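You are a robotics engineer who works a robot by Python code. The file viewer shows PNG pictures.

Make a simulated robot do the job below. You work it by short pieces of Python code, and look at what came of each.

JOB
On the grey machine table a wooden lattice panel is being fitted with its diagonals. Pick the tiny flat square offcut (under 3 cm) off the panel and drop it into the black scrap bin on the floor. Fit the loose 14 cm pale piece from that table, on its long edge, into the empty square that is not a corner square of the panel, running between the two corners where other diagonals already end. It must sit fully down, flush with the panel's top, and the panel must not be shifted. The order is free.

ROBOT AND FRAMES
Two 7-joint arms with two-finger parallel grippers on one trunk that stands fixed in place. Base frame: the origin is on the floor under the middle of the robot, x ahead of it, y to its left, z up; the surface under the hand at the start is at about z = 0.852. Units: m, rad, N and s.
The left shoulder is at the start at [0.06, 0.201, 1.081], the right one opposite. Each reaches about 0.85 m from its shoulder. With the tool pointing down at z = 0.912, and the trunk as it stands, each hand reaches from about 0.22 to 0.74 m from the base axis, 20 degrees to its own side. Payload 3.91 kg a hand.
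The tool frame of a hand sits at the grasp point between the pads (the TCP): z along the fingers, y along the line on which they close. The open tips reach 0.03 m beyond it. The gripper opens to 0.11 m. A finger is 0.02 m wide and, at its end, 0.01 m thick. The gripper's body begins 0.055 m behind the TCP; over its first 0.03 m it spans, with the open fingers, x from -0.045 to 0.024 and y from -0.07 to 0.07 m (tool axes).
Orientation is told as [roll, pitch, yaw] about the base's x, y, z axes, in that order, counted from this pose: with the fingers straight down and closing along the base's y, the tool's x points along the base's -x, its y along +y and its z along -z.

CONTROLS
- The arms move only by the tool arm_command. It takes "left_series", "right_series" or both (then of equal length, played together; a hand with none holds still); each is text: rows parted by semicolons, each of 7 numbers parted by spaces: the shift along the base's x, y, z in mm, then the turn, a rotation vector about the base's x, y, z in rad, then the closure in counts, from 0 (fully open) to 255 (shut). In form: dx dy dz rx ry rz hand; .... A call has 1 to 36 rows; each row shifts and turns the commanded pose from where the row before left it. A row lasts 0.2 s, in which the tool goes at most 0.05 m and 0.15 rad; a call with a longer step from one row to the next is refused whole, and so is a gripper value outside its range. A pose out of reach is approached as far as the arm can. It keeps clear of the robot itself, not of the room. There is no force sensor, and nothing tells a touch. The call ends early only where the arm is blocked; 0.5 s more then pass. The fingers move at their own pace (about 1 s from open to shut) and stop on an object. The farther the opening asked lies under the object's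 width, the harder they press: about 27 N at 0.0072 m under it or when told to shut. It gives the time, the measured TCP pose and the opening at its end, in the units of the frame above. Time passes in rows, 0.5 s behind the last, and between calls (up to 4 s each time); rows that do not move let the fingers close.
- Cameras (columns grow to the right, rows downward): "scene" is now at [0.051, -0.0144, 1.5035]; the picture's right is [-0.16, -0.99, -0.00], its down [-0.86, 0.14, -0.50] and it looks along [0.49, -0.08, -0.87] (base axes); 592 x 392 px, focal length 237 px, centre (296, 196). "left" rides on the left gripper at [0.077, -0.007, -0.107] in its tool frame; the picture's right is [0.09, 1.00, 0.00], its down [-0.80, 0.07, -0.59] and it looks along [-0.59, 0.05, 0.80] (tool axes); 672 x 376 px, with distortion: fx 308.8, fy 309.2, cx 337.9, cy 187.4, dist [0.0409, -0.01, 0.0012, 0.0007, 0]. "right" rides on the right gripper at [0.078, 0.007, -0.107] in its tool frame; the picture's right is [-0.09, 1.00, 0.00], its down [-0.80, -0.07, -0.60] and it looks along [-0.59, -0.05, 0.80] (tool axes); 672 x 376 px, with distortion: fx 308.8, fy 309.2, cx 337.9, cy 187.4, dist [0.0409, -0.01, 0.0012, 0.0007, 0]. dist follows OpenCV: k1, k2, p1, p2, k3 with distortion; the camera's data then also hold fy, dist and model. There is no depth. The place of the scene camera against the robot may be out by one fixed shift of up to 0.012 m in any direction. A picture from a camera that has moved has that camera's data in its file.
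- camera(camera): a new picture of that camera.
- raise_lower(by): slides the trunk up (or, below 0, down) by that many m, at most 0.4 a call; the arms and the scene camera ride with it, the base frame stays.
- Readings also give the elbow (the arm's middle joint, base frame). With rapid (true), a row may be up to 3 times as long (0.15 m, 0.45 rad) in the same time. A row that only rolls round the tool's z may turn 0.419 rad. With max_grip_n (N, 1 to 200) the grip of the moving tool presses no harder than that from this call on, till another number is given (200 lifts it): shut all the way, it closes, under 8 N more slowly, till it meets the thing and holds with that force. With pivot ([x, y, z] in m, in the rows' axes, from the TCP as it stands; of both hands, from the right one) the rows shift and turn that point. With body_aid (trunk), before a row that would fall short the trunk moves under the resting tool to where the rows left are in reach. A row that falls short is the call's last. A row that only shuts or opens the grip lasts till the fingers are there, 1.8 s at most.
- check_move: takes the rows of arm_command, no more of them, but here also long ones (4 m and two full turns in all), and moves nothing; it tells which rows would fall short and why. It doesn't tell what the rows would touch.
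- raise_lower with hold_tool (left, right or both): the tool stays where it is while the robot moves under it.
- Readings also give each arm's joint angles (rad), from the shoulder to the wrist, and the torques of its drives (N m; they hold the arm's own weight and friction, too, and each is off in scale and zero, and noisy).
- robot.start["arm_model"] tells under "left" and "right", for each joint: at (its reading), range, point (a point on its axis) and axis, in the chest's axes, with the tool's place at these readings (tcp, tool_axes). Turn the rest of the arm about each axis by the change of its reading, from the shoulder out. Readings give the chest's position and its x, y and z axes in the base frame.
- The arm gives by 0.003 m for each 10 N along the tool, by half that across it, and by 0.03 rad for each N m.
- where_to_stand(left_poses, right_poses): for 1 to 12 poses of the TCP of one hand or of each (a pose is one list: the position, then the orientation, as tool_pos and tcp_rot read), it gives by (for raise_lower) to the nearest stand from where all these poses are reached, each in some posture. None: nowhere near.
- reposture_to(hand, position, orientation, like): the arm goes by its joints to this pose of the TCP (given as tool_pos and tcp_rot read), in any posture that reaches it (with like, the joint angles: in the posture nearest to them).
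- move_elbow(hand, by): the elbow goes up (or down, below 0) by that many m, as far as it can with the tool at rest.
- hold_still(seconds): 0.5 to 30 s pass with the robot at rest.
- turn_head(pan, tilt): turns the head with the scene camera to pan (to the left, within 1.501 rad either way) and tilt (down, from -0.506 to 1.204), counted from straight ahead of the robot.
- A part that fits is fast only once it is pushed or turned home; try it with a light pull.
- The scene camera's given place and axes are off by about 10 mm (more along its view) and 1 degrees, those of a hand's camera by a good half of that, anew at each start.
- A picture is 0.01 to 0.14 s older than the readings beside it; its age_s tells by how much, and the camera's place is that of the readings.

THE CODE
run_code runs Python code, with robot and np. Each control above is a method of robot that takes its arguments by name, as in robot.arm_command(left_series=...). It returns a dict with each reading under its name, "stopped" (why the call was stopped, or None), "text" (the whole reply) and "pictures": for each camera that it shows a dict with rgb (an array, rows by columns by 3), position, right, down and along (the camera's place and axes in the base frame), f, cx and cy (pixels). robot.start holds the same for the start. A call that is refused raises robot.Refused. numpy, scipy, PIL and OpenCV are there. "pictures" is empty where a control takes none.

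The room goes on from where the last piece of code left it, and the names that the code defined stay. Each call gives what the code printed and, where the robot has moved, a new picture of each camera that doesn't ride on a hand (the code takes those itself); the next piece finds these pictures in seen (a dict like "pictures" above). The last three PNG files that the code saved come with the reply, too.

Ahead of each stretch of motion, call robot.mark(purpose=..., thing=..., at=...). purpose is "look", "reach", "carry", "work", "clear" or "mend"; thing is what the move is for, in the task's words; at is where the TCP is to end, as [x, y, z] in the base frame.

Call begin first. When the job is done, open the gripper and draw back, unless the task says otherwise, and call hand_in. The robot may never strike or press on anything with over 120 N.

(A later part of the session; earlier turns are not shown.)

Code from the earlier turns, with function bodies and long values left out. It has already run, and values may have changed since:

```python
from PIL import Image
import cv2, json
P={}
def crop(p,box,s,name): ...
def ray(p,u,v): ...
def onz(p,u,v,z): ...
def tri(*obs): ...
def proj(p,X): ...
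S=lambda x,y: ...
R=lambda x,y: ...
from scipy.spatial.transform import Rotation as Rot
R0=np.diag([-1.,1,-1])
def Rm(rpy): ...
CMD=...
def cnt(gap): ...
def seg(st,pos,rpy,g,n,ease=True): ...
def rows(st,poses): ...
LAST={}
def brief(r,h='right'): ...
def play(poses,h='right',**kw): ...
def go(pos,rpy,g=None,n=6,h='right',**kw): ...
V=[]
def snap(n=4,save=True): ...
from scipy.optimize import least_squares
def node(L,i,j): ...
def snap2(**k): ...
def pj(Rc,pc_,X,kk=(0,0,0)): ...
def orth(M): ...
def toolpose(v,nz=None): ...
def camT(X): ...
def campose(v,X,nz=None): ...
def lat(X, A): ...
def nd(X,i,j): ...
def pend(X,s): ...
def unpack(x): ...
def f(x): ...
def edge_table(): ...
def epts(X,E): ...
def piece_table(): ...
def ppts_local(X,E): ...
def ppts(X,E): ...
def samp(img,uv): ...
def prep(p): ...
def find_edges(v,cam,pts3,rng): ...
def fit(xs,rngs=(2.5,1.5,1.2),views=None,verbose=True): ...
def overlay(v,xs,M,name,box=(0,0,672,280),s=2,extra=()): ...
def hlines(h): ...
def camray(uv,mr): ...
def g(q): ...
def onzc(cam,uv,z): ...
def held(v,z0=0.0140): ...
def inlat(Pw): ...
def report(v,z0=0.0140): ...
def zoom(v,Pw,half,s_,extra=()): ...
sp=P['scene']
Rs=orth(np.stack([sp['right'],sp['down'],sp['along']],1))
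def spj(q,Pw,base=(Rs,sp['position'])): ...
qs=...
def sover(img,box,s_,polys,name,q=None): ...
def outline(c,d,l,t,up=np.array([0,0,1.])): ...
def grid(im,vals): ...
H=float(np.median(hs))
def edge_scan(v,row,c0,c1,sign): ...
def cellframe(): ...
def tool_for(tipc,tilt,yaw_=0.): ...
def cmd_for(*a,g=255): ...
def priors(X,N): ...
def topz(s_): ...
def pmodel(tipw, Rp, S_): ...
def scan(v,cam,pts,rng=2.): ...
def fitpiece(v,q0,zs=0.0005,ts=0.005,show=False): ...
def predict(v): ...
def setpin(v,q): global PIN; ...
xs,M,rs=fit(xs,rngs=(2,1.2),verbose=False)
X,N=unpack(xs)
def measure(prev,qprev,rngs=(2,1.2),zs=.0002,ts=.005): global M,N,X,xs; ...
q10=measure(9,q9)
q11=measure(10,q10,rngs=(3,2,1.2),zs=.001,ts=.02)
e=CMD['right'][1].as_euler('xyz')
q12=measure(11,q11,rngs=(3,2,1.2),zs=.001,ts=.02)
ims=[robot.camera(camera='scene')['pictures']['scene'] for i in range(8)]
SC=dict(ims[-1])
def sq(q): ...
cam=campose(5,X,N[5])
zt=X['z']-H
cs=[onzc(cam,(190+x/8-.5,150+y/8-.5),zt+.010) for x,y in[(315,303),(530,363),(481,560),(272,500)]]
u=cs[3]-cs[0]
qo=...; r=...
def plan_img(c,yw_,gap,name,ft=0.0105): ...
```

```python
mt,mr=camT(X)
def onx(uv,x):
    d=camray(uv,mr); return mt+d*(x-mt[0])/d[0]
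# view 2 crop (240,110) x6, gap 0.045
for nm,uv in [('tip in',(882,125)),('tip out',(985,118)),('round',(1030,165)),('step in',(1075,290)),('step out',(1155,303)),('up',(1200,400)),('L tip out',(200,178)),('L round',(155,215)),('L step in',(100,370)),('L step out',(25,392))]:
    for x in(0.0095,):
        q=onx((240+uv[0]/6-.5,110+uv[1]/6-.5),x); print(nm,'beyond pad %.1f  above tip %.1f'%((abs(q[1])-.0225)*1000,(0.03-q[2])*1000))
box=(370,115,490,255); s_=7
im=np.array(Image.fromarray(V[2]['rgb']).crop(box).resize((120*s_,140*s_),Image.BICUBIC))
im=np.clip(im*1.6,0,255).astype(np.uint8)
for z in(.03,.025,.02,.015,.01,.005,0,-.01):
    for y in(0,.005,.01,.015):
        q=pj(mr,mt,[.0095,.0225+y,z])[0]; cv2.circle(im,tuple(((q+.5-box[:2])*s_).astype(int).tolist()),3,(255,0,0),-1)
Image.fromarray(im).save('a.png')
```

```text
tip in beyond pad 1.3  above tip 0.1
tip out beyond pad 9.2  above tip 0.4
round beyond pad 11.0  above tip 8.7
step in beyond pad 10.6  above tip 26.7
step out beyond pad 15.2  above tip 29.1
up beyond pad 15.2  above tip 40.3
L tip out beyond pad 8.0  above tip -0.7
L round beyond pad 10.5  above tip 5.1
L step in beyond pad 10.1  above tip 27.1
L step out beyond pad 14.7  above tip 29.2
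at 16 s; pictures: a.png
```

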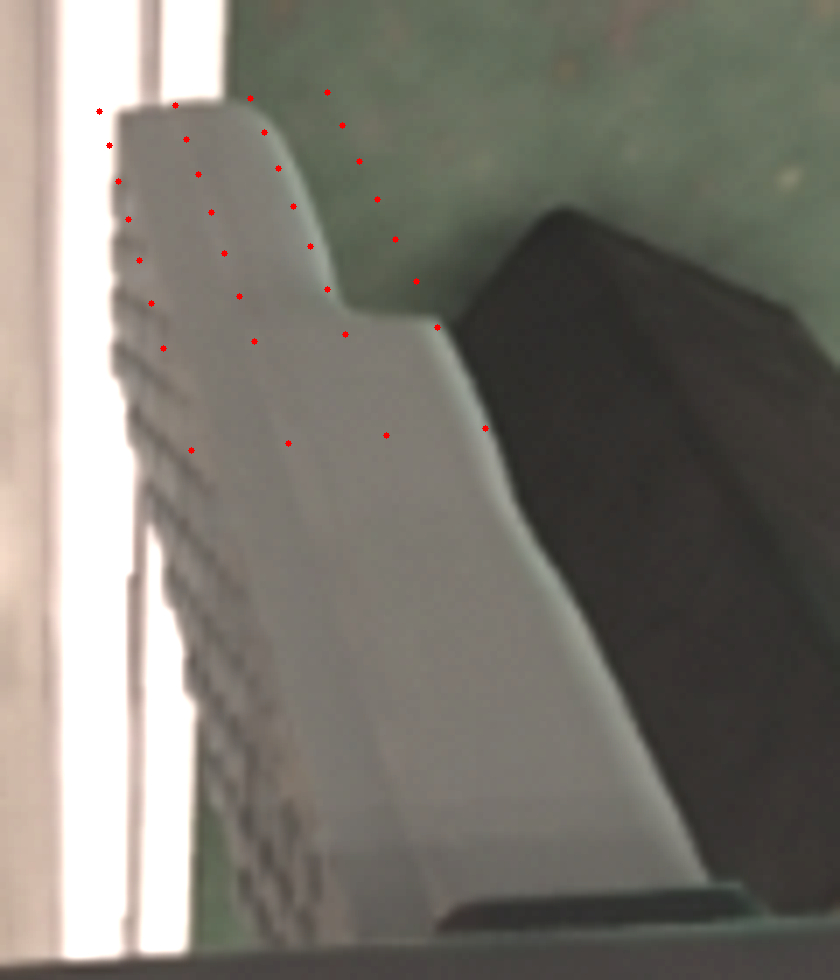

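```python
def clear(c,yw_,gap,ft=.011):
    u=np.array([np.cos(yw_),np.sin(yw_),0]); w=np.array([-u[1],u[0],0])
    F=np.array([c+w*sd*(gap/2+k*ft)+u*i*.01 for sd in(-1,1) for k in(0,1) for i in(-1,1)])
    cl=[]
    for A,B in(((2,1),(1,1)),((2,1),(2,2)),((1,1),(2,2))):
        A,B=nd(X,*A),nd(X,*B); d=(B-A)/np.linalg.norm(B-A); n=np.array([-d[1],d[0],0]); n*=np.sign((qo[:3]-A)@n); cl.append(((F-A)@n).min()-.0035)
    uo=np.array([np.cos(qo[3]),np.sin(qo[3]),0]); wo=np.array([-uo[1],uo[0],0]); O=np.array([qo[:3]+uo*i*qo[4]/2+wo*j*qo[5]/2 for i in(-1,1) for j in(-1,1)])
    return np.array(cl+[gap/2-((O-c)@w).max(),gap/2+((O-c)@w).min()])
for yw_ in(-.435,-.38,-.33,-.28,-.2):
    u=np.array([np.cos(yw_),np.sin(yw_),0]); w=np.array([-u[1],u[0],0])
    best=max(((clear(qo[:3]+u*a+w*b,yw_,g_).min(),a,b,g_) for a in np.arange(-.003,.0031,.0005) for b in np.arange(-.002,.0021,.0005) for g_ in np.arange(.024,.033,.001)))
    print(yw_,np.array(best)*1000,clear(qo[:3]+u*best[1]+w*best[2],yw_,best[3])*1000)
# bin: rim corners in the scene and left pictures of the start
Lp=lambda x,y:(P['left'],x/2-.5,y/2-.5); Sp=lambda x,y:(P['scene'],x/2-.5,y/2-.5)
for nm,a,b in[('far right',(430,387),(871,238)),('far left',(348,413),(1026,214)),('near left',(367,506),(1062,2)),('near right',(458,474),(876,36)),('tube',(405,416),(949,162))]:
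    print(nm,tri(Sp(*a),Lp(*b)))
crop(P['scene'],(160,180,260,285),8,'a.png'); crop(P['left'],(390,0,550,130),6,'b.png')
```

```text
-0.435 [ 3.9734 -0.5     0.     27.    ] [12.3271  3.9734  4.144   4.4613  4.4613]
-0.38 [ 3.8532  0.5     0.     28.    ] [12.0085  3.8532  4.0531  4.3369  4.3369]
-0.33 [ 3.919  1.5    0.    29.   ] [11.7486  3.919   3.9281  4.2946  4.2946]
-0.28 [ 3.9237  2.      0.5    31.    ] [10.5293  3.9237  4.063   5.2778  4.2778]
-0.2 [ 4.1534  3.      0.     32.    ] [9.8418 4.1534 4.9448 4.5072 4.5072]
far right (array([0.6908, 0.2737, 0.5085]), [0.0121, 0.0121])
far left (array([0.6418, 0.4593, 0.5159]), [0.0131, 0.0131])
near left (array([0.4132, 0.4003, 0.5099]), [0.0133, 0.0133])
near right (array([0.4567, 0.2106, 0.5119]), [0.0107, 0.0107])
tube (array([0.5546, 0.2902, 0.6202]), [0.0126, 0.0126])
at 16 s; pictures: a.png, b.png
```

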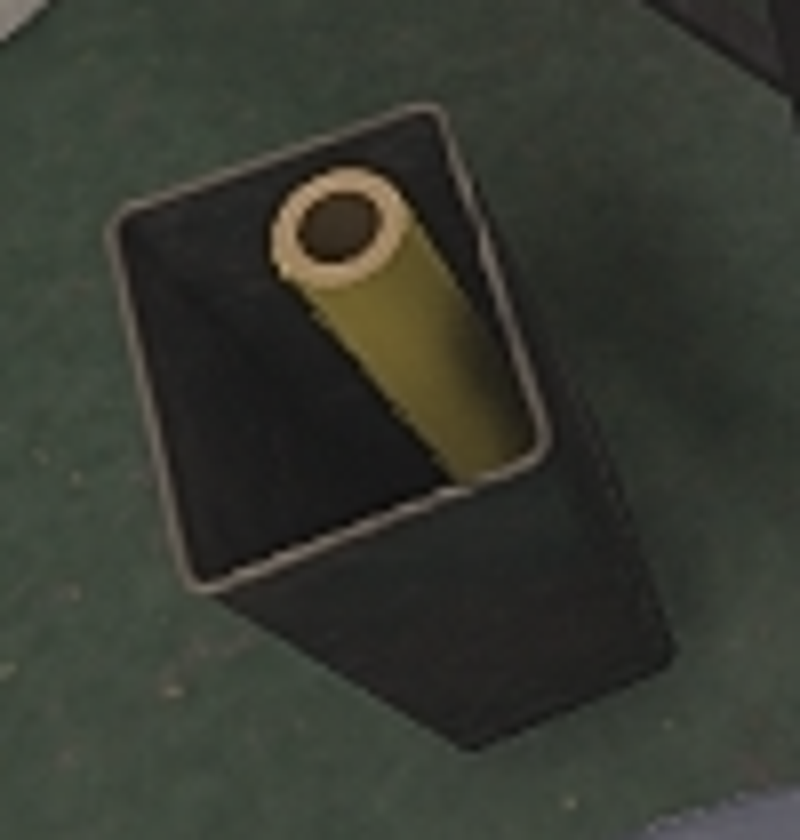

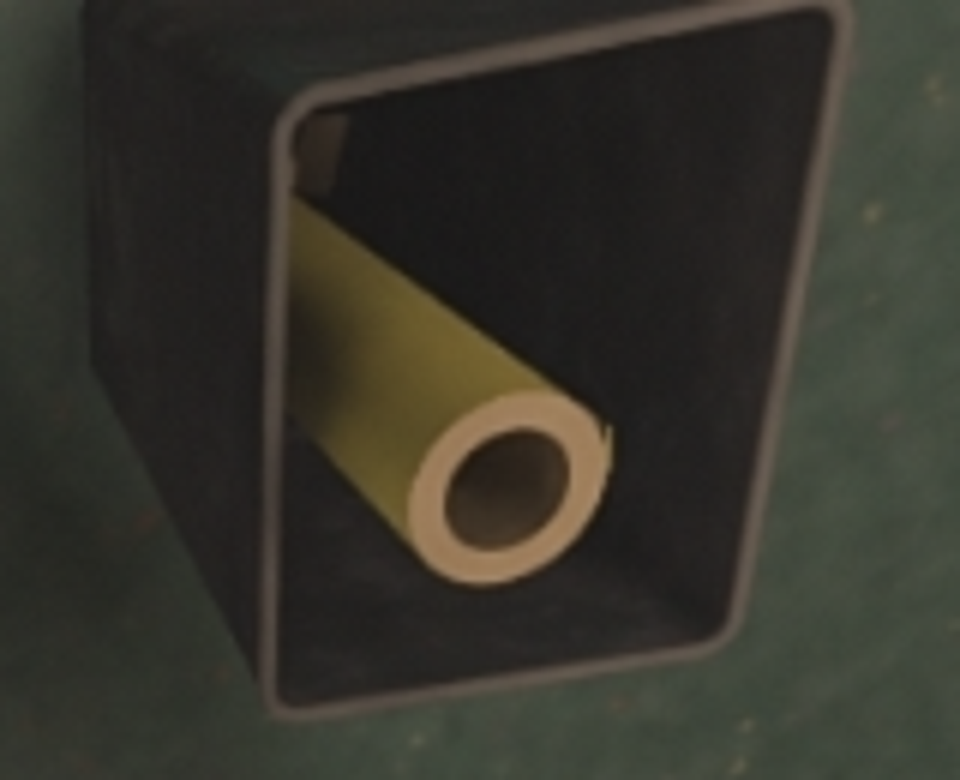

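```python
st=CMD['right']; g27=cnt(0.027)
robot.mark(purpose='clear',thing='loose 14 cm pale piece',at=(st[0]+[0,0,.04]).round(4).tolist())
play([[st[0],st[1],g27]]); snap2(save=False)
st=CMD['right']; yo=qo[3]; uo=np.array([np.cos(yo),np.sin(yo),0])
GO=qo[:3]-0.0005*uo; GO[2]=X['z']-H+0.0015+0.03
p3=GO+[0.0012,-0.0005,0]; p3[2]=X['z']+0.008+0.03; r0=st[1]; r1=Rot.from_euler('xyz',[0.001,0.003,yo-0.002]); rv=(r1*r0.inv()).as_rotvec(); p0=st[0]
robot.mark(purpose='reach',thing='tiny flat square offcut',at=GO.round(4).tolist())
poses=[[p0+[0,0,dz],r0,g27] for dz in(0.010,0.028)]
n=7
for i in range(1,n+1):
    t=i/n; s_=3*t*t-2*t**3; s_=.8*s_+.2*t
    q=p0+(p3-p0)*s_; q[2]=p0[2]+0.028+(p3[2]-p0[2]-0.028)*t+0.022*np.sin(np.pi*t**.7)
    poses.append([q,Rot.from_rotvec(rv*s_)*r0,g27])
play(poses); snap2()
xs,M,rs=fit(xs,rngs=(4,2,1.2),verbose=False); X,N=unpack(xs)
q13=fitpiece(13,q12,zs=.002,ts=.02)
t,Rt=toolpose(14,N[14]); print(t,Rot.from_matrix(Rt@R0).as_euler('xyz'),N[14])
```

```text
t 17.3 stopped None pos [0.4078, -0.5599, 0.8957] rot [-0.002, 0.176, 0.009] gap 0.0269
  cmd [ 0.4086 -0.5609  0.895 ] [-0.0035  0.174   0.0056] q [0.702, 0.693, -0.016, 1.279, -0.417, 1.107, -0.515] tau [-3.66, -17.07, 1.46, -4.5, -0.04, 0.15, 0.06] chest [0.0029, -0.0008, 1.08]
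t 19.6 stopped None pos [0.4587, -0.6343, 0.9228] rot [0.002, 0.007, -0.442] gap 0.0269
  cmd [ 0.4599 -0.6343  0.9224] [ 0.001   0.003  -0.4372] q [0.759, 0.817, -0.035, 0.88, -0.237, 1.21, -0.281] tau [-4.07, -19.18, 1.04, -5.57, -0.05, -0.09, 0.0] chest [0.003, -0.0009, 1.08]
view 13 q [-0.0697 -0.0004 -0.001   0.0118  0.0022] near bottom [-69.409   -0.3796 -24.0672] far bottom [ 68.581   -0.0746 -22.4398] half 70.04401203664598
[ 0.4571 -0.6335  0.9219] [ 0.0007  0.0075 -0.4397] [-0.0007 -0.0008  0.0008 -0.002   0.0003  0.0004]
at 20 s; pictures: scene, v14.png
```

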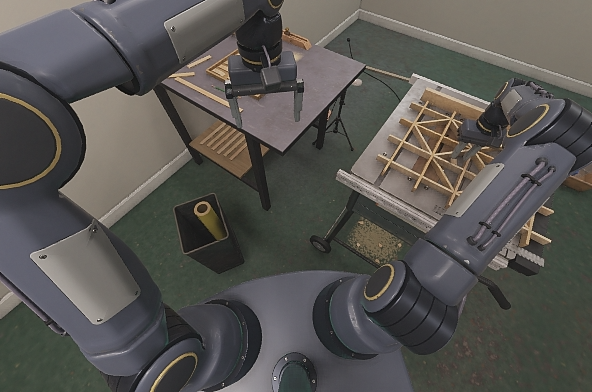

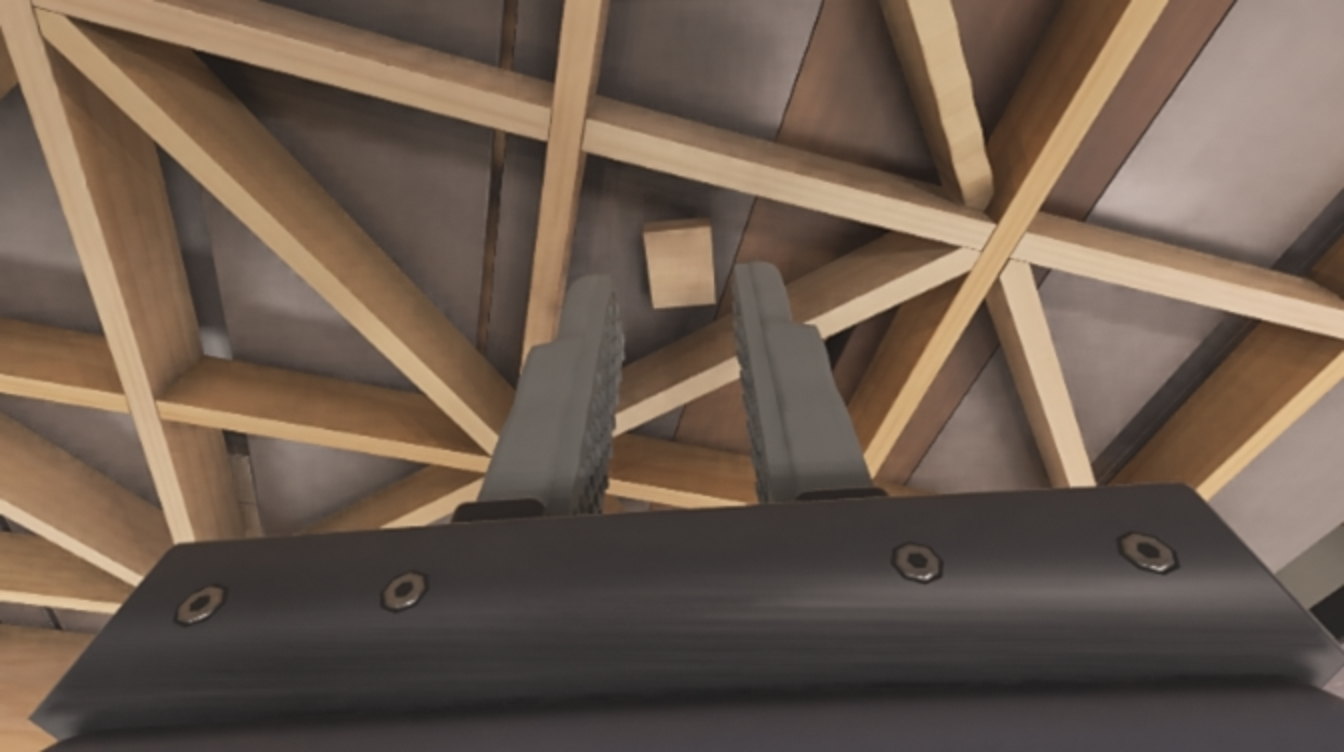

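```python
for rng in(2.,1.5):
    Ms=[(campose(v,X,N[v]),scan(v,campose(v,X,N[v]),sq(qo),rng)) for v in(0,5,6,7,8,10,14)]
    r=least_squares(lambda q:np.concatenate([(np.sum((pj(*cam,sq(q)[0])-m)*n,1)+X['eb'])[ok&(g_>12)] for cam,(m,n,g_,ok) in Ms]),qo,x_scale=.001,loss='soft_l1',f_scale=.15); qo=r.x
print(qo,'above table',qo[2]-(X['z']-H),np.median(abs(r.fun)))
def tipstate(v,gap):
    t,Rt=toolpose(v,N[v]); tp=t+Rt@[0,0,.03]; yw_=Rot.from_matrix(Rt@R0).as_euler('xyz')[2]
    print('tips',tp,'above table %.1f'%((tp[2]-X['z']+H)*1000),'clear',clear(tp,yw_,gap)*1000); return tp
tp=tipstate(14,.0269)
goal=qo[:3]-0.0005*uo; goal[2]=X['z']-H+0.0018
dlt=goal-tp; print(dlt)
st=CMD['right']; r1=Rot.from_euler('xyz',st[1].as_euler('xyz')+[0,-0.002,0.002])
poses=[[st[0]+np.array([dlt[0]*a,dlt[1]*a,dlt[2]*b]),r1,st[2]] for a,b in((.7,.12),(1,.35),(1,.65),(1,.88),(1,1))]
play(poses); snap2()
xs,M,rs=fit(xs,rngs=(4,2,1.2),verbose=False); X,N=unpack(xs); tp=tipstate(15,.0269)
```

```text
[ 0.4591 -0.6337  0.8682 -0.4336  0.0231  0.018 ] above table 0.007402106833042654 0.10123916292842344
tips [ 0.457  -0.6334  0.8919] above table 31.1 clear [10.6637  2.8011  6.2349  3.6954  5.05  ]
[ 0.0017 -0.0001 -0.0293]
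t 21.0 stopped None pos [0.4605, -0.633, 0.8925] rot [0.002, 0.001, -0.439] gap 0.0269
  cmd [ 0.4616 -0.6344  0.8931] [ 0.001   0.001  -0.4352] q [0.77, 0.859, -0.035, 0.89, -0.234, 1.148, -0.281] tau [-4.0, -19.37, 1.07, -5.27, 0.06, -0.05, 0.06] chest [0.0031, -0.001, 1.08]
tips [ 0.4593 -0.6331  0.8629] above table 2.0 clear [12.1256  4.7071  3.861   4.9686  3.8103]
at 21 s; pictures: scene, v15.png
```

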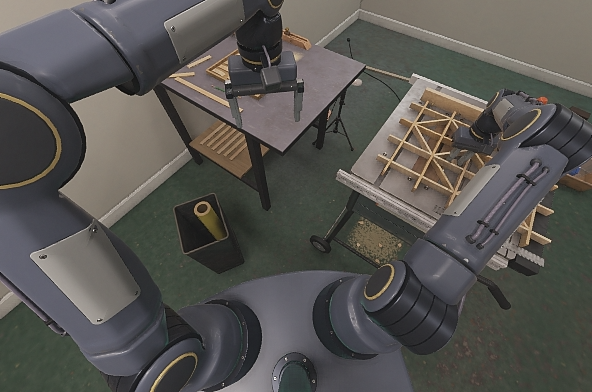

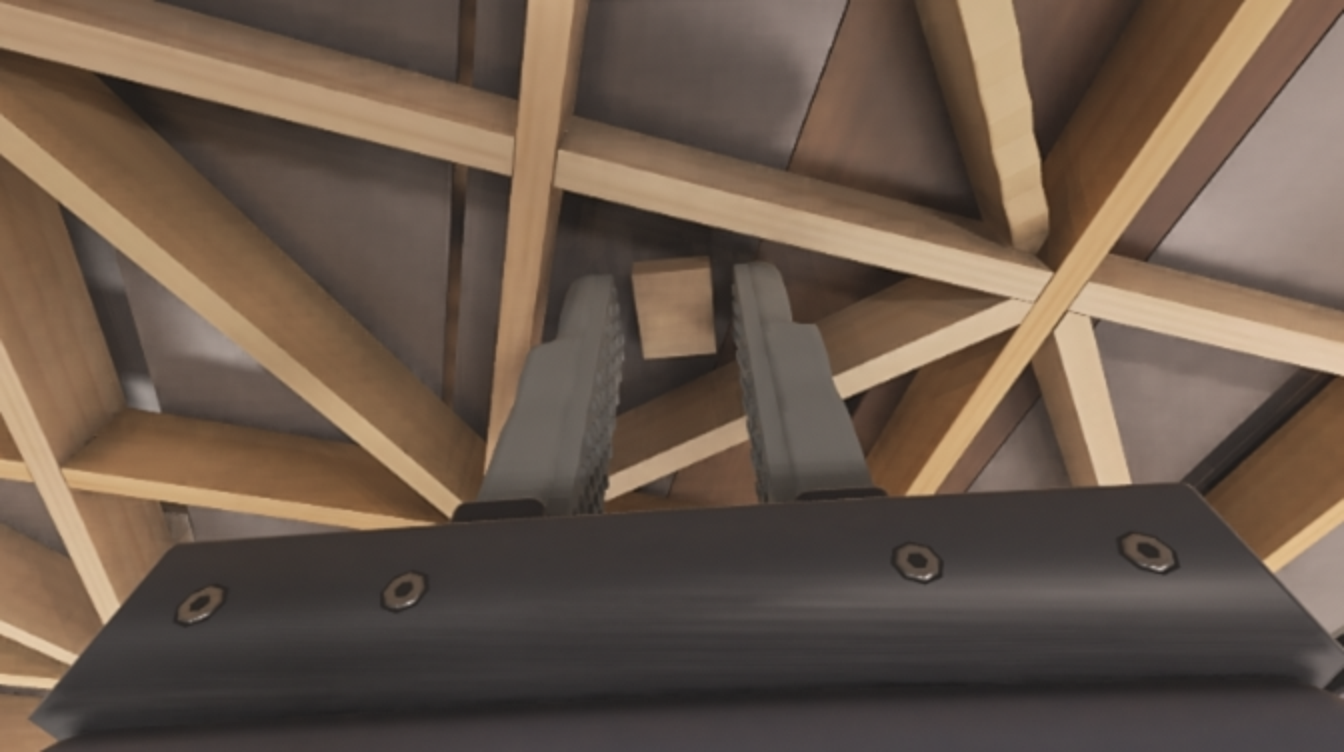

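```python
Sc=dict(sp); Rr=Rot.from_rotvec(qs[3:6]).as_matrix()@Rs; Sc.update(position=sp['position']+qs[:3],right=Rr[:,0],down=Rr[:,1],along=Rr[:,2])
def Vc(v):
    Rc,pc_=campose(v,X,N[v]); p=dict(V[v]); p.update(position=pc_,right=Rc[:,0],down=Rc[:,1],along=Rc[:,2]); return p
S8=lambda x,y:(Sc,160+x/8-.5,180+y/8-.5); L6=lambda x,y:(P['left'],390+x/6-.5,y/6-.5); R2=lambda v,x,y:(Vc(v),x/2-.5,y/2-.5)
print('near right',tri(S8(545,452),R2(1,1147,364)),tri(S8(545,452),R2(0,1338,205)),tri(S8(545,452),R2(2,1015,467)),tri(S8(545,452),L6(293,108)))
print('near left',tri(S8(198,588),R2(1,1300,373)),tri(S8(198,588),L6(838,8)))
print('far right',tri(S8(434,108),R2(0,1304,356)),tri(S8(434,108),L6(273,708)))
print('far left',tri(S8(112,222),L6(727,642)),'tube',tri(S8(340,226),L6(508,488)))
print('foot',onz(*S8(472,750),0),onz(*S8(678,660),0),onz(*R2(1,1080,226),0),onz(*R2(1,995,222),0),onz(*R2(2,902,291),0))
for z in(.48,.5,.52): print(z,[onz(*S8(*u),z)[:2] for u in((545,452),(198,588),(112,222),(434,108))])
print('table corner',tri((Sc,566/2-.5,305/2-.5),(P['left'],599/2-.5,305/2-.5)),'left edge',onz(Sc,322/2,166/2,.8),onz(Sc,730/2,130/2,.8))
print('rail end',tri((Sc,330+50/5,60+550/5),(P['left'],350/2,86/2)))
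print(LAST['r']['text'])
```

```text
near right (array([0.464 , 0.2111, 0.4974]), [0.0004, 0.0004]) (array([0.4659, 0.212 , 0.4932]), [0.0007, 0.0007]) (array([0.458 , 0.2086, 0.5071]), [0.0015, 0.0015]) (array([0.4547, 0.2036, 0.516 ]), [0.0034, 0.0034])
near left (array([0.4144, 0.3922, 0.5032]), [0.0, 0.0]) (array([0.4111, 0.3873, 0.5082]), [0.0029, 0.0029])
far right (array([0.6898, 0.2701, 0.5037]), [0.0024, 0.0024]) (array([0.6817, 0.2621, 0.5166]), [0.0045, 0.0045])
far left (array([0.6411, 0.4512, 0.5043]), [0.0034, 0.0034]) tube (array([0.5516, 0.281 , 0.6209]), [0.0036, 0.0036])
foot [0.4334 0.3827 0.    ] [0.4765 0.2236 0.    ] [0.4304 0.3918 0.    ] [0.4731 0.2327 0.    ] [0.4697 0.2398 0.    ]
0.48 [array([0.4706, 0.2149]), array([0.4227, 0.4016]), array([0.658 , 0.4658]), array([0.7078, 0.2768])]
0.5 [array([0.4624, 0.2105]), array([0.4155, 0.3935]), array([0.6462, 0.4565]), array([0.6951, 0.2711])]
0.52 [array([0.4543, 0.2061]), array([0.4083, 0.3854]), array([0.6344, 0.4471]), array([0.6823, 0.2655])]
table corner (array([ 0.654 , -0.0716,  0.79  ]), [0.0006, 0.0006]) left edge [1.1376 0.4265 0.8   ] [ 1.1366 -0.5554  0.8   ]
rail end (array([ 0.4701, -0.2248,  0.8791]), [0.0116, 0.0116])
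time: 21.0
left_tool_pos: [0.4455, -0.0215, 1.1745]
left_tcp_rot: [0.003, 0.002, 0.001]
left_finger_gap: 0.11
left_joint angles: [-0.681, 0.597, 0.002, 1.211, -0.271, 1.559, 0.717]
left_joint torques: [-5.86, -8.97, 1.52, -8.06, 0.11, 0.01, 0.1]
left_elbow: [0.2079, 0.185, 1.3852]
right_tool_pos: [0.4605, -0.633, 0.8925]
right_tcp_rot: [0.002, 0.001, -0.439]
right_finger_gap: 0.0269
right_joint angles: [0.77, 0.859, -0.035, 0.89, -0.234, 1.148, -0.281]
right_joint torques: [-4.0, -19.37, 1.07, -5.27, 0.06, -0.05, 0.06]
right_elbow: [0.2452, -0.4451, 1.2281]
right joints allow a turn about the tool's z of: [3.665, -2.967]
trunk travel left (down, up): [-0.525, 0.065]
chest position: [0.0031, -0.001, 1.08]
chest axes: [[1.0, 0.0, -0.002], [0.0, 1.0, 0.0016], [0.002, -0.0016, 1.0]]
head pan, tilt: [-0.159, 1.047]
at 21 s; pictures: none, as the robot has not moved
```

```python
from scipy.interpolate import CubicSpline, PchipInterpolator
print('wall',[onz(Sc,u,v,0) for u,v in((2,317),(105,226),(185,160),(360,20))])
AM=robot.start['arm_model']; CH=np.array(robot.start['chest position'])
def fk(h,q):
    m=AM[h]; T=np.eye(4); pts=[];ax=[]
    for i in range(7):
        p_=np.array(m['point'][i]); a=np.array(m['axis'][i]); a=a/np.linalg.norm(a)
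        pts.append(T[:3,:3]@p_+T[:3,3]+CH); ax.append(T[:3,:3]@a)
        Rr=Rot.from_rotvec(a*(q[i]-m['at'][i])).as_matrix(); Ti=np.eye(4); Ti[:3,:3]=Rr; Ti[:3,3]=p_-Rr@p_; T=T@Ti
    return T[:3,:3]@m['tcp']+T[:3,3]+CH,T[:3,:3]@np.array(m['tool_axes']).T,np.array(pts),np.array(ax)
def ik(h,q,pos,rot):
    q=np.array(q,float)
    for _ in range(30):
        t,Rt,pts,ax=fk(h,q); e=np.concatenate([pos-t,Rot.from_matrix(rot.as_matrix()@R0@Rt.T).as_rotvec()*.2])
        J=np.vstack([np.cross(ax,t-pts).T,ax.T*.2]); q+=J.T@np.linalg.solve(J@J.T+1e-5*np.eye(6),e)
    return q
def spheres(h,q):
    t,Rt,pts,ax=fk(h,q); L=[]
    for a,b,r_ in((pts[1],pts[3],.06),(pts[3],pts[5],.055),(pts[5],t-Rt[:,2]*.09,.045)):
        L+=[(*(a+(b-a)*s_),r_) for s_ in np.linspace(0,1,10)]
    L+=[(*(t+Rt@[0,y,-.075]),.035) for y in(-.05,0,.05)]+[(*(t+Rt@[.08,0,-.11]),.03)]+[(*(t+Rt@[0,y,z]),.015) for y in((-.06,.06) if h=='left' else (-.015,.015)) for z in(-.03,0,.02)]
    return np.array(L)
def path(keys,n):
    Kp=np.array(keys,float); d=np.linalg.norm(np.diff(Kp[:,:3],axis=0),axis=1); u=np.concatenate([[0],np.cumsum(d)]); sp_=PchipInterpolator(u,Kp)
    w=np.minimum(1,np.minimum((np.arange(n)+.8)/4,(n-np.arange(n)-.3)/4.5)); s_=np.cumsum(w)/w.sum()*u[-1]
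    return [sp_(x) for x in s_]
st=CMD['right']; e=st[1].as_euler('xyz'); DROP=np.array([0.489,0.347,0.69])
keys=[[*st[0],*e],[*(st[0]+[0,0,.035]),*e],[.455,-.60,.975,0,0,-.36],[.43,-.40,.99,0,0,0.05],[.41,-.18,.97,0,-.12,.42],[.41,.02,.89,0,-.38,.68],[.445,.20,.78,0,-.66,.84],[*DROP,0,-.8,.9]]
RP=[[k[:3],Rot.from_euler('xyz',k[3:]),255] for k in path(keys,32)]
print(max(np.linalg.norm(a[0]-b[0]) for a,b in zip(RP[:-1],RP[1:])))
print(robot.check_move(right_series=rows(st,RP))['text'])
def sim(RP,LPs=None):
    q=LAST['r']['right_joint angles']; ql=LAST['r']['left_joint angles']; out=[]
    for i,(p_,r_,_) in enumerate(RP):
        q=ik('right',q,p_,r_)
        if LPs: ql=ik('left',ql,LPs[i][0],LPs[i][1])
        A,B=spheres('right',q),spheres('left',ql); D=np.linalg.norm(A[:,None,:3]-B[None,:,:3],axis=2)-A[:,None,3]-B[None,:,3]
        out.append(D.min())
        if i%4==3: print(i,p_,q.round(2),'elbow',fk('right',q)[2][3],'gap to left %.3f'%D.min())
    print('min',min(out)); return q,ql
sim(RP)
```

```text
wall [array([0.3902, 1.5663, 0.    ]), array([ 0.8692,  1.1287, -0.    ]), array([1.3568, 0.6363, 0.    ]), array([ 3.3058, -1.4084, -0.    ])]
0.04337557080964281
every row is in reach
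3 [ 0.4552 -0.6014  0.9746] [ 0.7   0.68 -0.03  0.99 -0.26  1.24 -0.3 ] elbow [ 0.2227 -0.4194  1.2802] gap to left 0.283
7 [ 0.4351 -0.4467  0.9894] [ 0.5   0.41  0.03  1.56 -0.37  1.05 -0.26] elbow [ 0.1773 -0.3664  1.3508] gap to left 0.273
11 [ 0.4167 -0.2857  0.9837] [ 0.25  0.32  0.14  1.91 -0.49  0.89 -0.07] elbow [ 0.1619 -0.3341  1.374 ] gap to left 0.141
15 [ 0.41   -0.1307  0.9581] [-0.06  0.45  0.22  2.07 -0.66  0.67  0.26] elbow [ 0.2048 -0.2969  1.3705] gap to left 0.023
19 [0.41  0.016 0.892] [-0.54  0.78 -0.05  2.05 -1.08  0.22  0.83] elbow [ 0.263  -0.1675  1.349 ] gap to left 0.035
23 [0.4323 0.1509 0.8113] [-1.13  1.35 -0.6   1.78 -0.87 -0.38  1.07] elbow [0.1994 0.0553 1.2525] gap to left 0.026
27 [0.4679 0.283  0.7292] [-1.12  1.75 -0.59  1.22 -0.69 -0.32  1.08] elbow [0.2058 0.1009 1.1279] gap to left 0.027
31 [0.489 0.347 0.69 ] [-0.96  1.93 -0.43  0.77 -0.87 -0.1   1.11] elbow [0.2428 0.083  1.0592] gap to left 0.090
min 0.010028300775116045
at 21 s; pictures: scene
```

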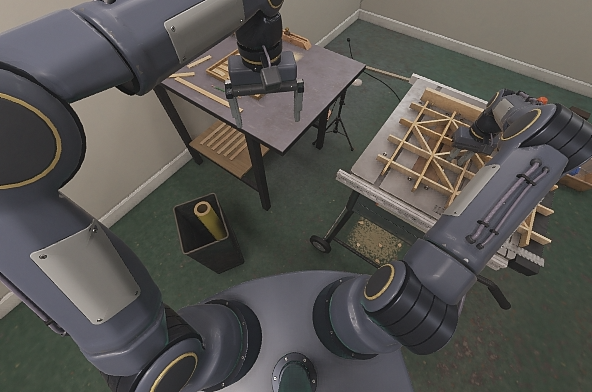

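```python
DROP=np.array([0.487,0.345,0.72])
keys=[[*st[0],*e],[*(st[0]+[0,0,.035]),*e],[.455,-.60,.975,0,0,-.36],[.45,-.40,.99,0,0,0.05],[.45,-.18,.97,0,-.05,.42],[.45,.02,.90,0,-.2,.68],[.465,.20,.80,0,-.42,.84],[*DROP,0,-.58,.9]]
RP=[[k[:3],Rot.from_euler('xyz',k[3:]),255] for k in path(keys,30)]
sl=CMD['left']; LK=[[*sl[0],*sl[1].as_euler('xyz')],[.47,.2,1.185,0,0,.4],[.36,.46,1.19,0,0,.9]]
LPp=[[k[:3],Rot.from_euler('xyz',k[3:]),0] for k in path(LK,17)]; LPp+=[LPp[-1]]*(len(RP)-len(LPp))
print(max(np.linalg.norm(a[0]-b[0]) for a,b in zip(RP[:-1],RP[1:])),max(np.linalg.norm(a[0]-b[0]) for a,b in zip(LPp[:-1],LPp[1:])))
print(robot.check_move(right_series=rows(st,RP),left_series=rows(sl,LPp))['text'])
qr,ql=sim(RP,LPp); print(ql,fk('left',ql)[2][3])
for p_,r_,_ in RP[:6]: print(p_)
```

```text
0.04551016738191267 0.039917757319396084
every row is in reach
3 [ 0.4549 -0.598   0.9755] [ 0.7   0.67 -0.03  1.01 -0.26  1.24 -0.3 ] elbow [ 0.2215 -0.4179  1.2827] gap to left 0.283
7 [ 0.4501 -0.4311  0.9897] [ 0.46  0.43  0.04  1.54 -0.39  1.06 -0.24] elbow [ 0.1868 -0.3639  1.348 ] gap to left 0.283
11 [ 0.45   -0.2621  0.981 ] [ 0.17  0.42  0.14  1.8  -0.5   0.95 -0.04] elbow [ 0.1964 -0.3281  1.3624] gap to left 0.283
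15 [ 0.45   -0.0989  0.9492] [-0.12  0.61  0.21  1.85 -0.62  0.8   0.22] elbow [ 0.2529 -0.2719  1.3489] gap to left 0.283
19 [0.4509 0.0558 0.8829] [-0.41  0.94  0.16  1.74 -0.8   0.55  0.47] elbow [ 0.3091 -0.1654  1.3064] gap to left 0.281
23 [0.4651 0.2011 0.7994] [-0.64  1.33  0.07  1.41 -0.92  0.32  0.63] elbow [ 0.3232 -0.0443  1.2241] gap to left 0.229
27 [0.4835 0.3256 0.7307] [-0.71  1.74  0.16  0.84 -0.93  0.36  0.54] elbow [0.3131 0.0224 1.1024] gap to left 0.183
min 0.17534863887368884
[-0.0019  0.0665 -0.4551  1.362  -0.2861  1.5638  0.4296] [0.0818 0.3185 1.3971]
[ 0.4616 -0.6344  0.902 ]
[ 0.4616 -0.6344  0.9209]
[ 0.4598 -0.6274  0.9494]
[ 0.4549 -0.598   0.9755]
[ 0.4531 -0.5632  0.9813]
[ 0.4517 -0.5217  0.9855]
at 21 s; pictures: scene
```

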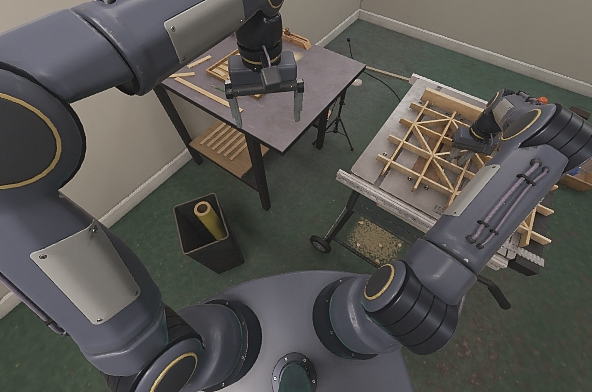

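```python
LK=[[*sl[0],*sl[1].as_euler('xyz')],[.48,.2,1.19,0,.12,.2],[.45,.42,1.20,0,.28,.4]]
LPp=[[k[:3],Rot.from_euler('xyz',k[3:]),0] for k in path(LK,16)]; LPp+=[LPp[-1]]*(len(RP)-len(LPp))
chk=robot.check_move(right_series=rows(st,RP),left_series=rows(sl,LPp))['text']; print(chk)
qr,ql=sim(RP,LPp)
st=CMD['right']; r=play([[st[0],st[1],255]]); snap2()
```

```text
every row is in reach
3 [ 0.4549 -0.598   0.9755] [ 0.7   0.67 -0.03  1.01 -0.26  1.24 -0.3 ] elbow [ 0.2215 -0.4179  1.2827] gap to left 0.283
7 [ 0.4501 -0.4311  0.9897] [ 0.46  0.43  0.04  1.54 -0.39  1.06 -0.24] elbow [ 0.1868 -0.3639  1.348 ] gap to left 0.283
11 [ 0.45   -0.2621  0.981 ] [ 0.17  0.42  0.14  1.8  -0.5   0.95 -0.04] elbow [ 0.1964 -0.3281  1.3624] gap to left 0.283
15 [ 0.45   -0.0989  0.9492] [-0.12  0.61  0.21  1.85 -0.62  0.8   0.22] elbow [ 0.2529 -0.2719  1.3489] gap to left 0.283
19 [0.4509 0.0558 0.8829] [-0.41  0.94  0.16  1.74 -0.8   0.55  0.47] elbow [ 0.3091 -0.1654  1.3064] gap to left 0.267
23 [0.4651 0.2011 0.7994] [-0.64  1.33  0.07  1.41 -0.92  0.32  0.63] elbow [ 0.3232 -0.0443  1.2241] gap to left 0.213
27 [0.4835 0.3256 0.7307] [-0.71  1.74  0.16  0.84 -0.93  0.36  0.54] elbow [0.3131 0.0224 1.1024] gap to left 0.181
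min 0.1752336591680425
t 21.5 stopped None pos [0.4605, -0.6325, 0.8921] rot [-0.003, -0.001, -0.439] gap 0.0172
  cmd [ 0.4616 -0.6344  0.8931] [ 0.001   0.001  -0.4352] q [0.764, 0.857, -0.04, 0.897, -0.239, 1.141, -0.274] tau [-4.04, -19.23, 1.07, -5.76, 0.02, 0.0, 0.05] chest [0.0031, -0.001, 1.08]
at 22 s; pictures: scene, v16.png
```

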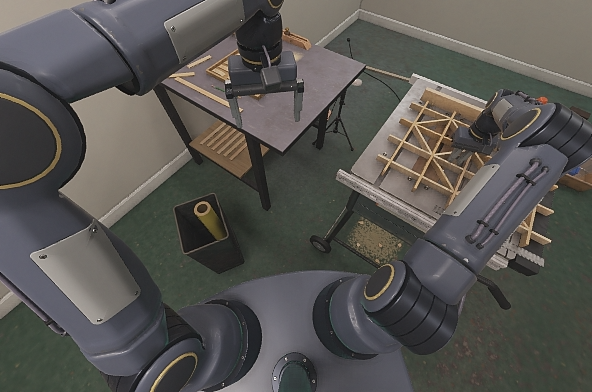

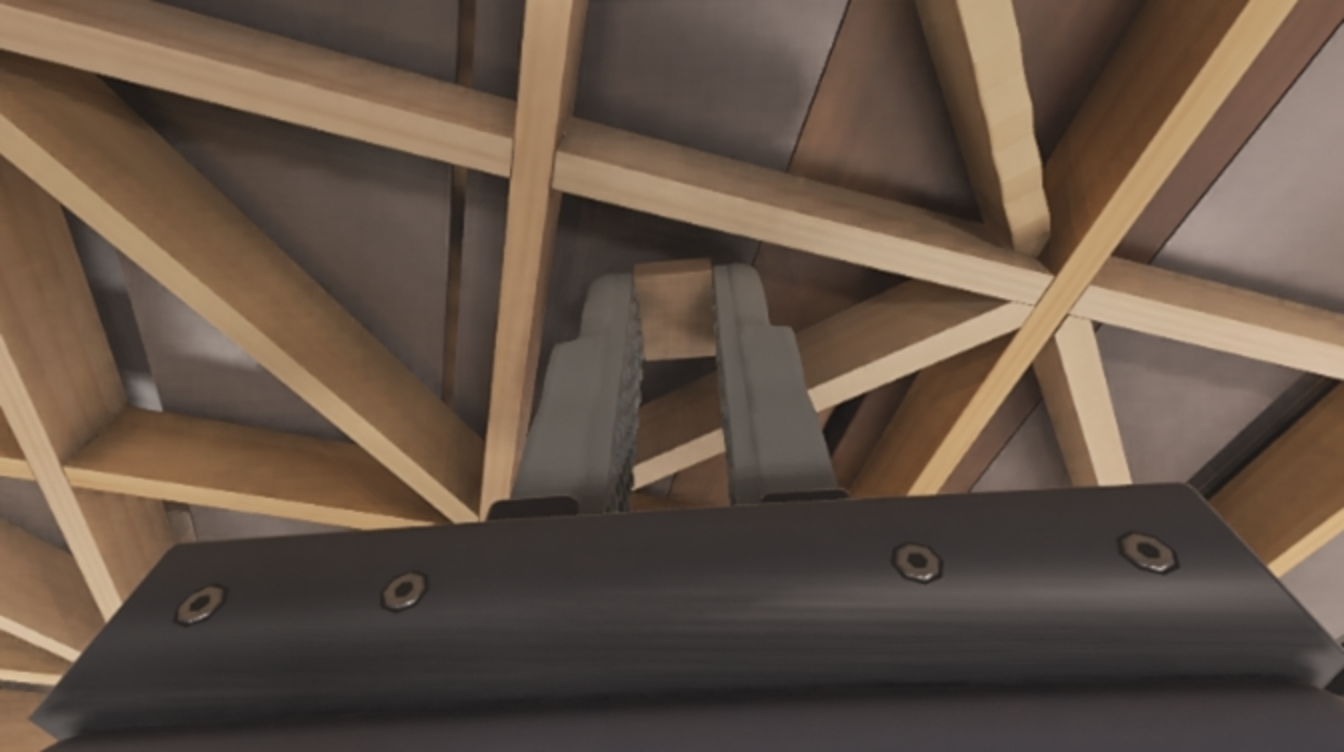

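```python
xs,M,rs=fit(xs,rngs=(2,1.2),verbose=False); X,N=unpack(xs); c0,Rc0=cellframe()
W3=lambda L:c0+np.array(L)@Rc0.T
sx=np.linspace(-.066,.066,30)
ex=[(W3([[s_,-.0035,-H] for s_ in sx]),(0,0,255)),(W3([[s_,-.0035,0] for s_ in sx]),(255,0,0)),(W3([[s_,.0035,0] for s_ in sx]),(255,0,0))]
overlay(14,xs,[],'a.png',box=(420,0,540,140),s=7,extra=ex)
overlay(13,xs,[],'b.png',box=(270,0,410,260),s=4,extra=ex[1:])
```

```text
at 22 s; pictures: a.png, b.png
```

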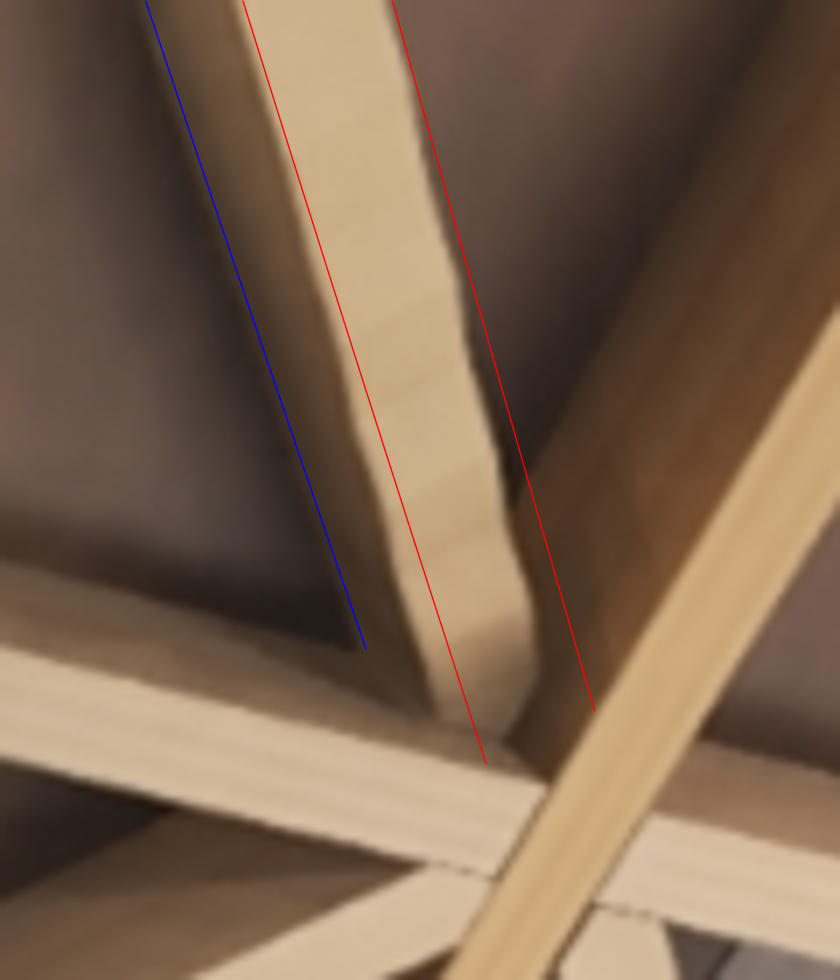

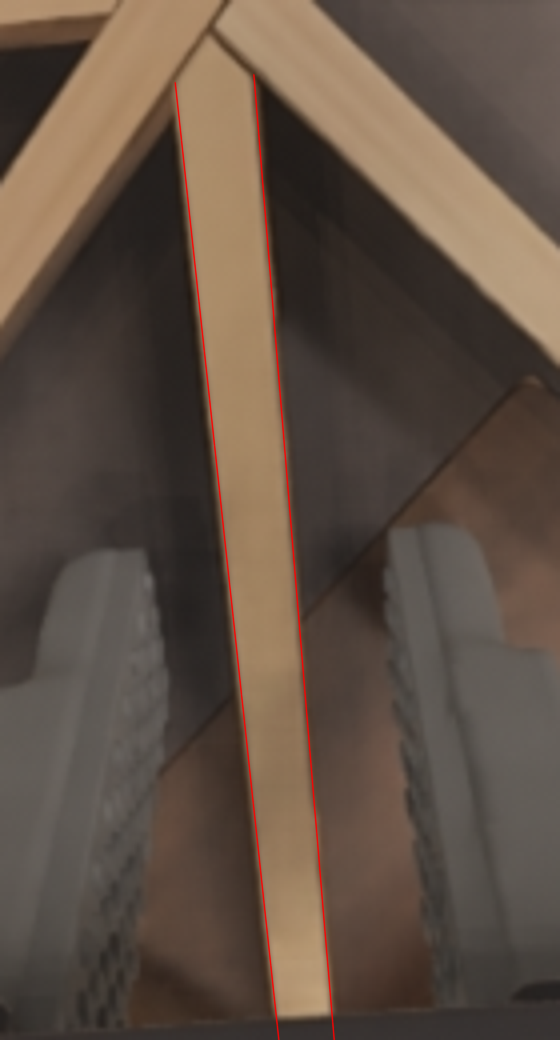

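```python
robot.mark(purpose='carry',thing='tiny flat square offcut to the black scrap bin',at=DROP.tolist())
r=robot.arm_command(right_series=rows(CMD['right'],RP),left_series=rows(CMD['left'],LPp))
CMD['right']=list(RP[-1]); CMD['left']=list(LPp[-1]); LAST['r']=r; brief(r); brief(r,'left')
snap2()
pl_=robot.camera(camera='left')['pictures']['left']; im=Image.fromarray(pl_['rgb']); im.resize((im.width*2,im.height*2),Image.BICUBIC).save('l.png')
```

```text
t 28.6 stopped None pos [0.4856, 0.347, 0.7207] rot [0.003, -0.577, 0.901] gap 0.0172
  cmd [0.487 0.345 0.72 ] [ 0.   -0.58  0.9 ] q [-0.714, 1.817, 0.225, 0.714, -0.949, 0.394, 0.508] tau [-4.38, -19.93, 2.24, -4.76, -0.05, -0.52, 0.06] chest [0.0026, 0.0027, 1.08]
t 28.6 stopped None pos [0.4483, 0.4207, 1.2002] rot [0.0, 0.277, 0.4] gap 0.11
  cmd [0.45 0.42 1.2 ] [-0.    0.28  0.4 ] q [0.117, 0.468, -0.274, 0.857, -0.206, 1.979, 0.005] tau [-6.44, -9.89, 1.38, -7.0, 0.01, 0.35, 0.1] chest [0.0026, 0.0027, 1.08]
at 29 s; pictures: scene, v17.png, l.png
```

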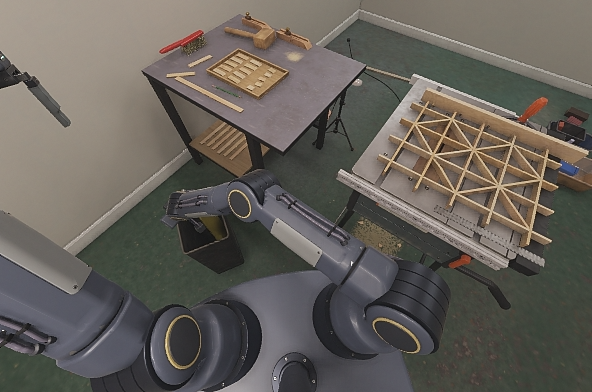

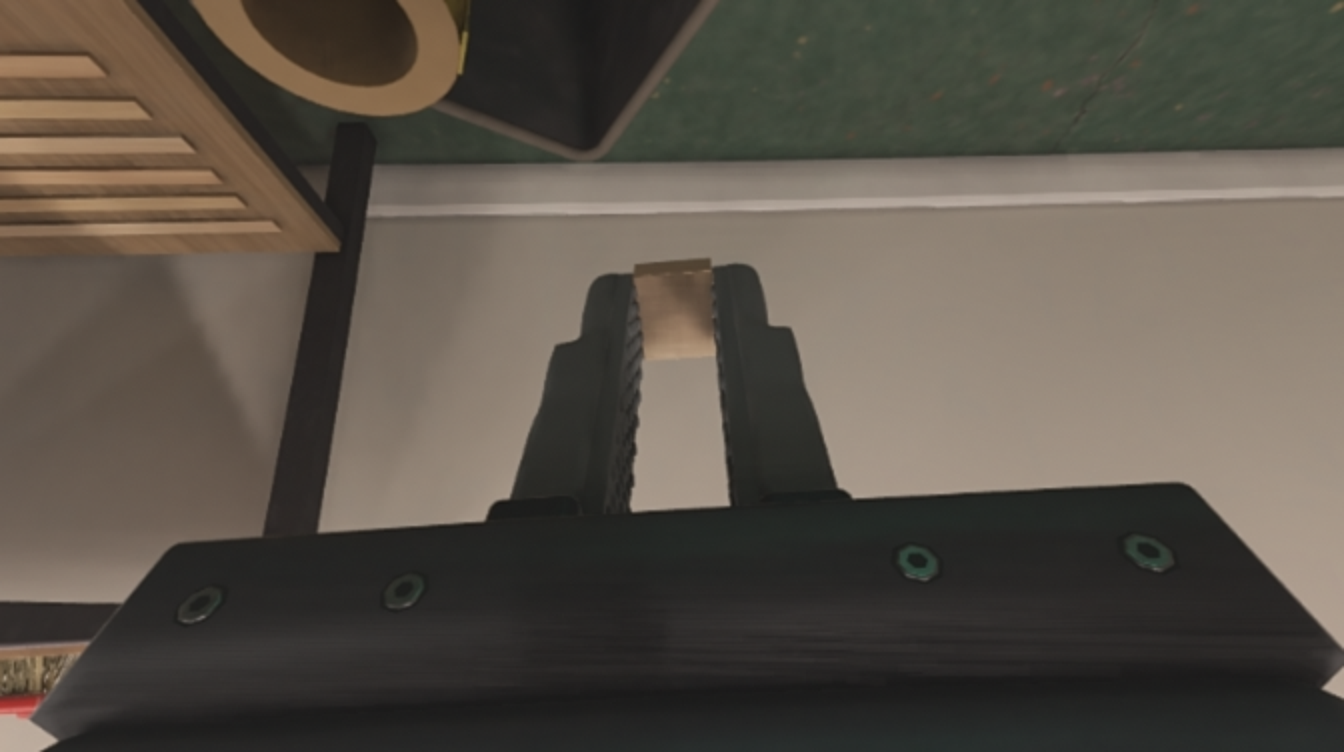

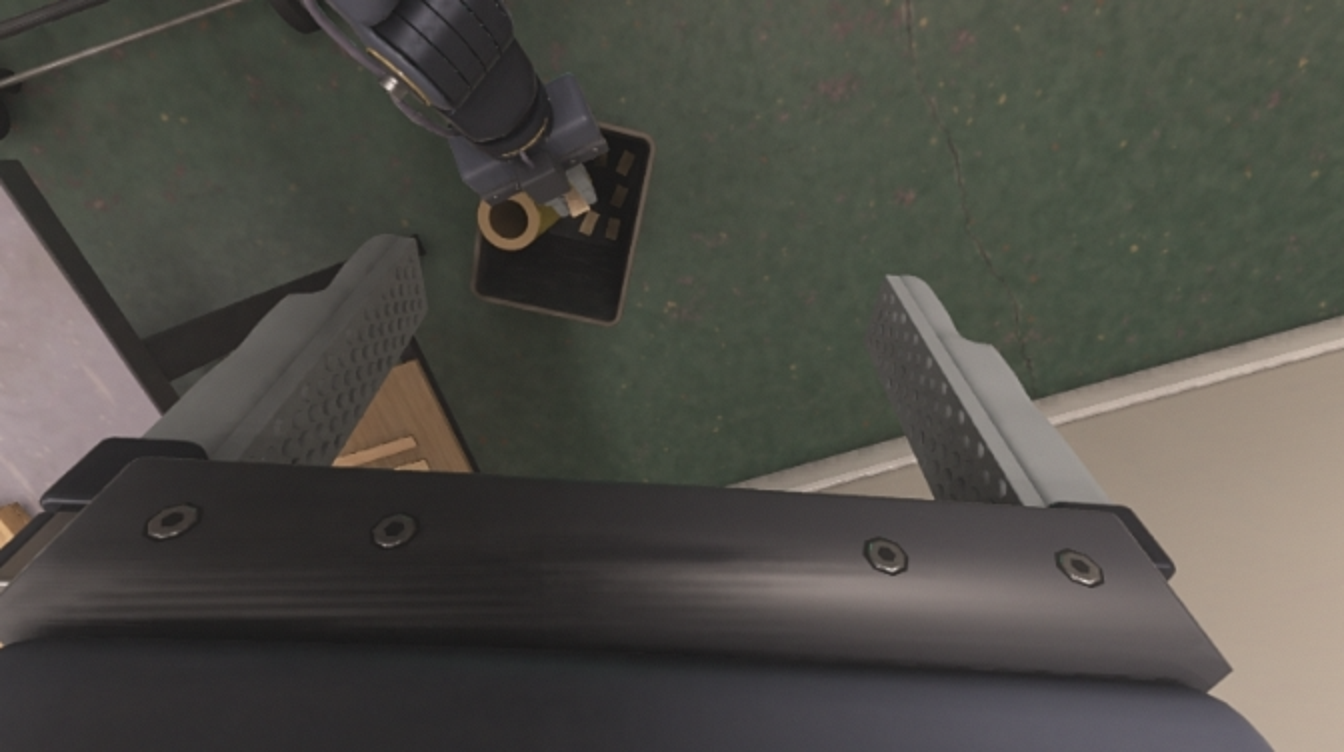

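```python
def lsnap(n=6):
    ims=[robot.camera(camera='left')['pictures']['left'] for i in range(n)]; p=dict(ims[-1]); p['rgb']=np.mean([i['rgb'] for i in ims],0).round().astype(np.uint8); return p
Lb=lsnap()
st=CMD['right']; END=[0.43,0.13,0.87]
robot.mark(purpose='clear',thing='tiny flat square offcut',at=END)
a=[[st[0],st[1],cnt(0.05)]]
b=seg(a[-1],END,[0,-0.3,0.72],0,8)
play(a+b); La=lsnap(); snap2()
g_=lambda p:np.array(Image.fromarray((255*(p['rgb']/255.)**.6).astype(np.uint8)).crop((225,45,345,175)).resize((720,780),Image.BICUBIC))
Image.fromarray(np.hstack([g_(Lb),g_(La)])).save('l.png')
```

```text
t 31.5 stopped None pos [0.4284, 0.1292, 0.8694] rot [0.002, -0.306, 0.719] gap 0.1099
  cmd [0.43 0.13 0.87] [ 0.   -0.3   0.72] q [-0.604, 1.04, 0.12, 1.691, -0.874, 0.469, 0.702] tau [-3.92, -14.44, 2.85, -4.08, 0.04, -0.24, 0.03] chest [0.0023, 0.0018, 1.0813]
at 32 s; pictures: scene, v18.png, l.png
```

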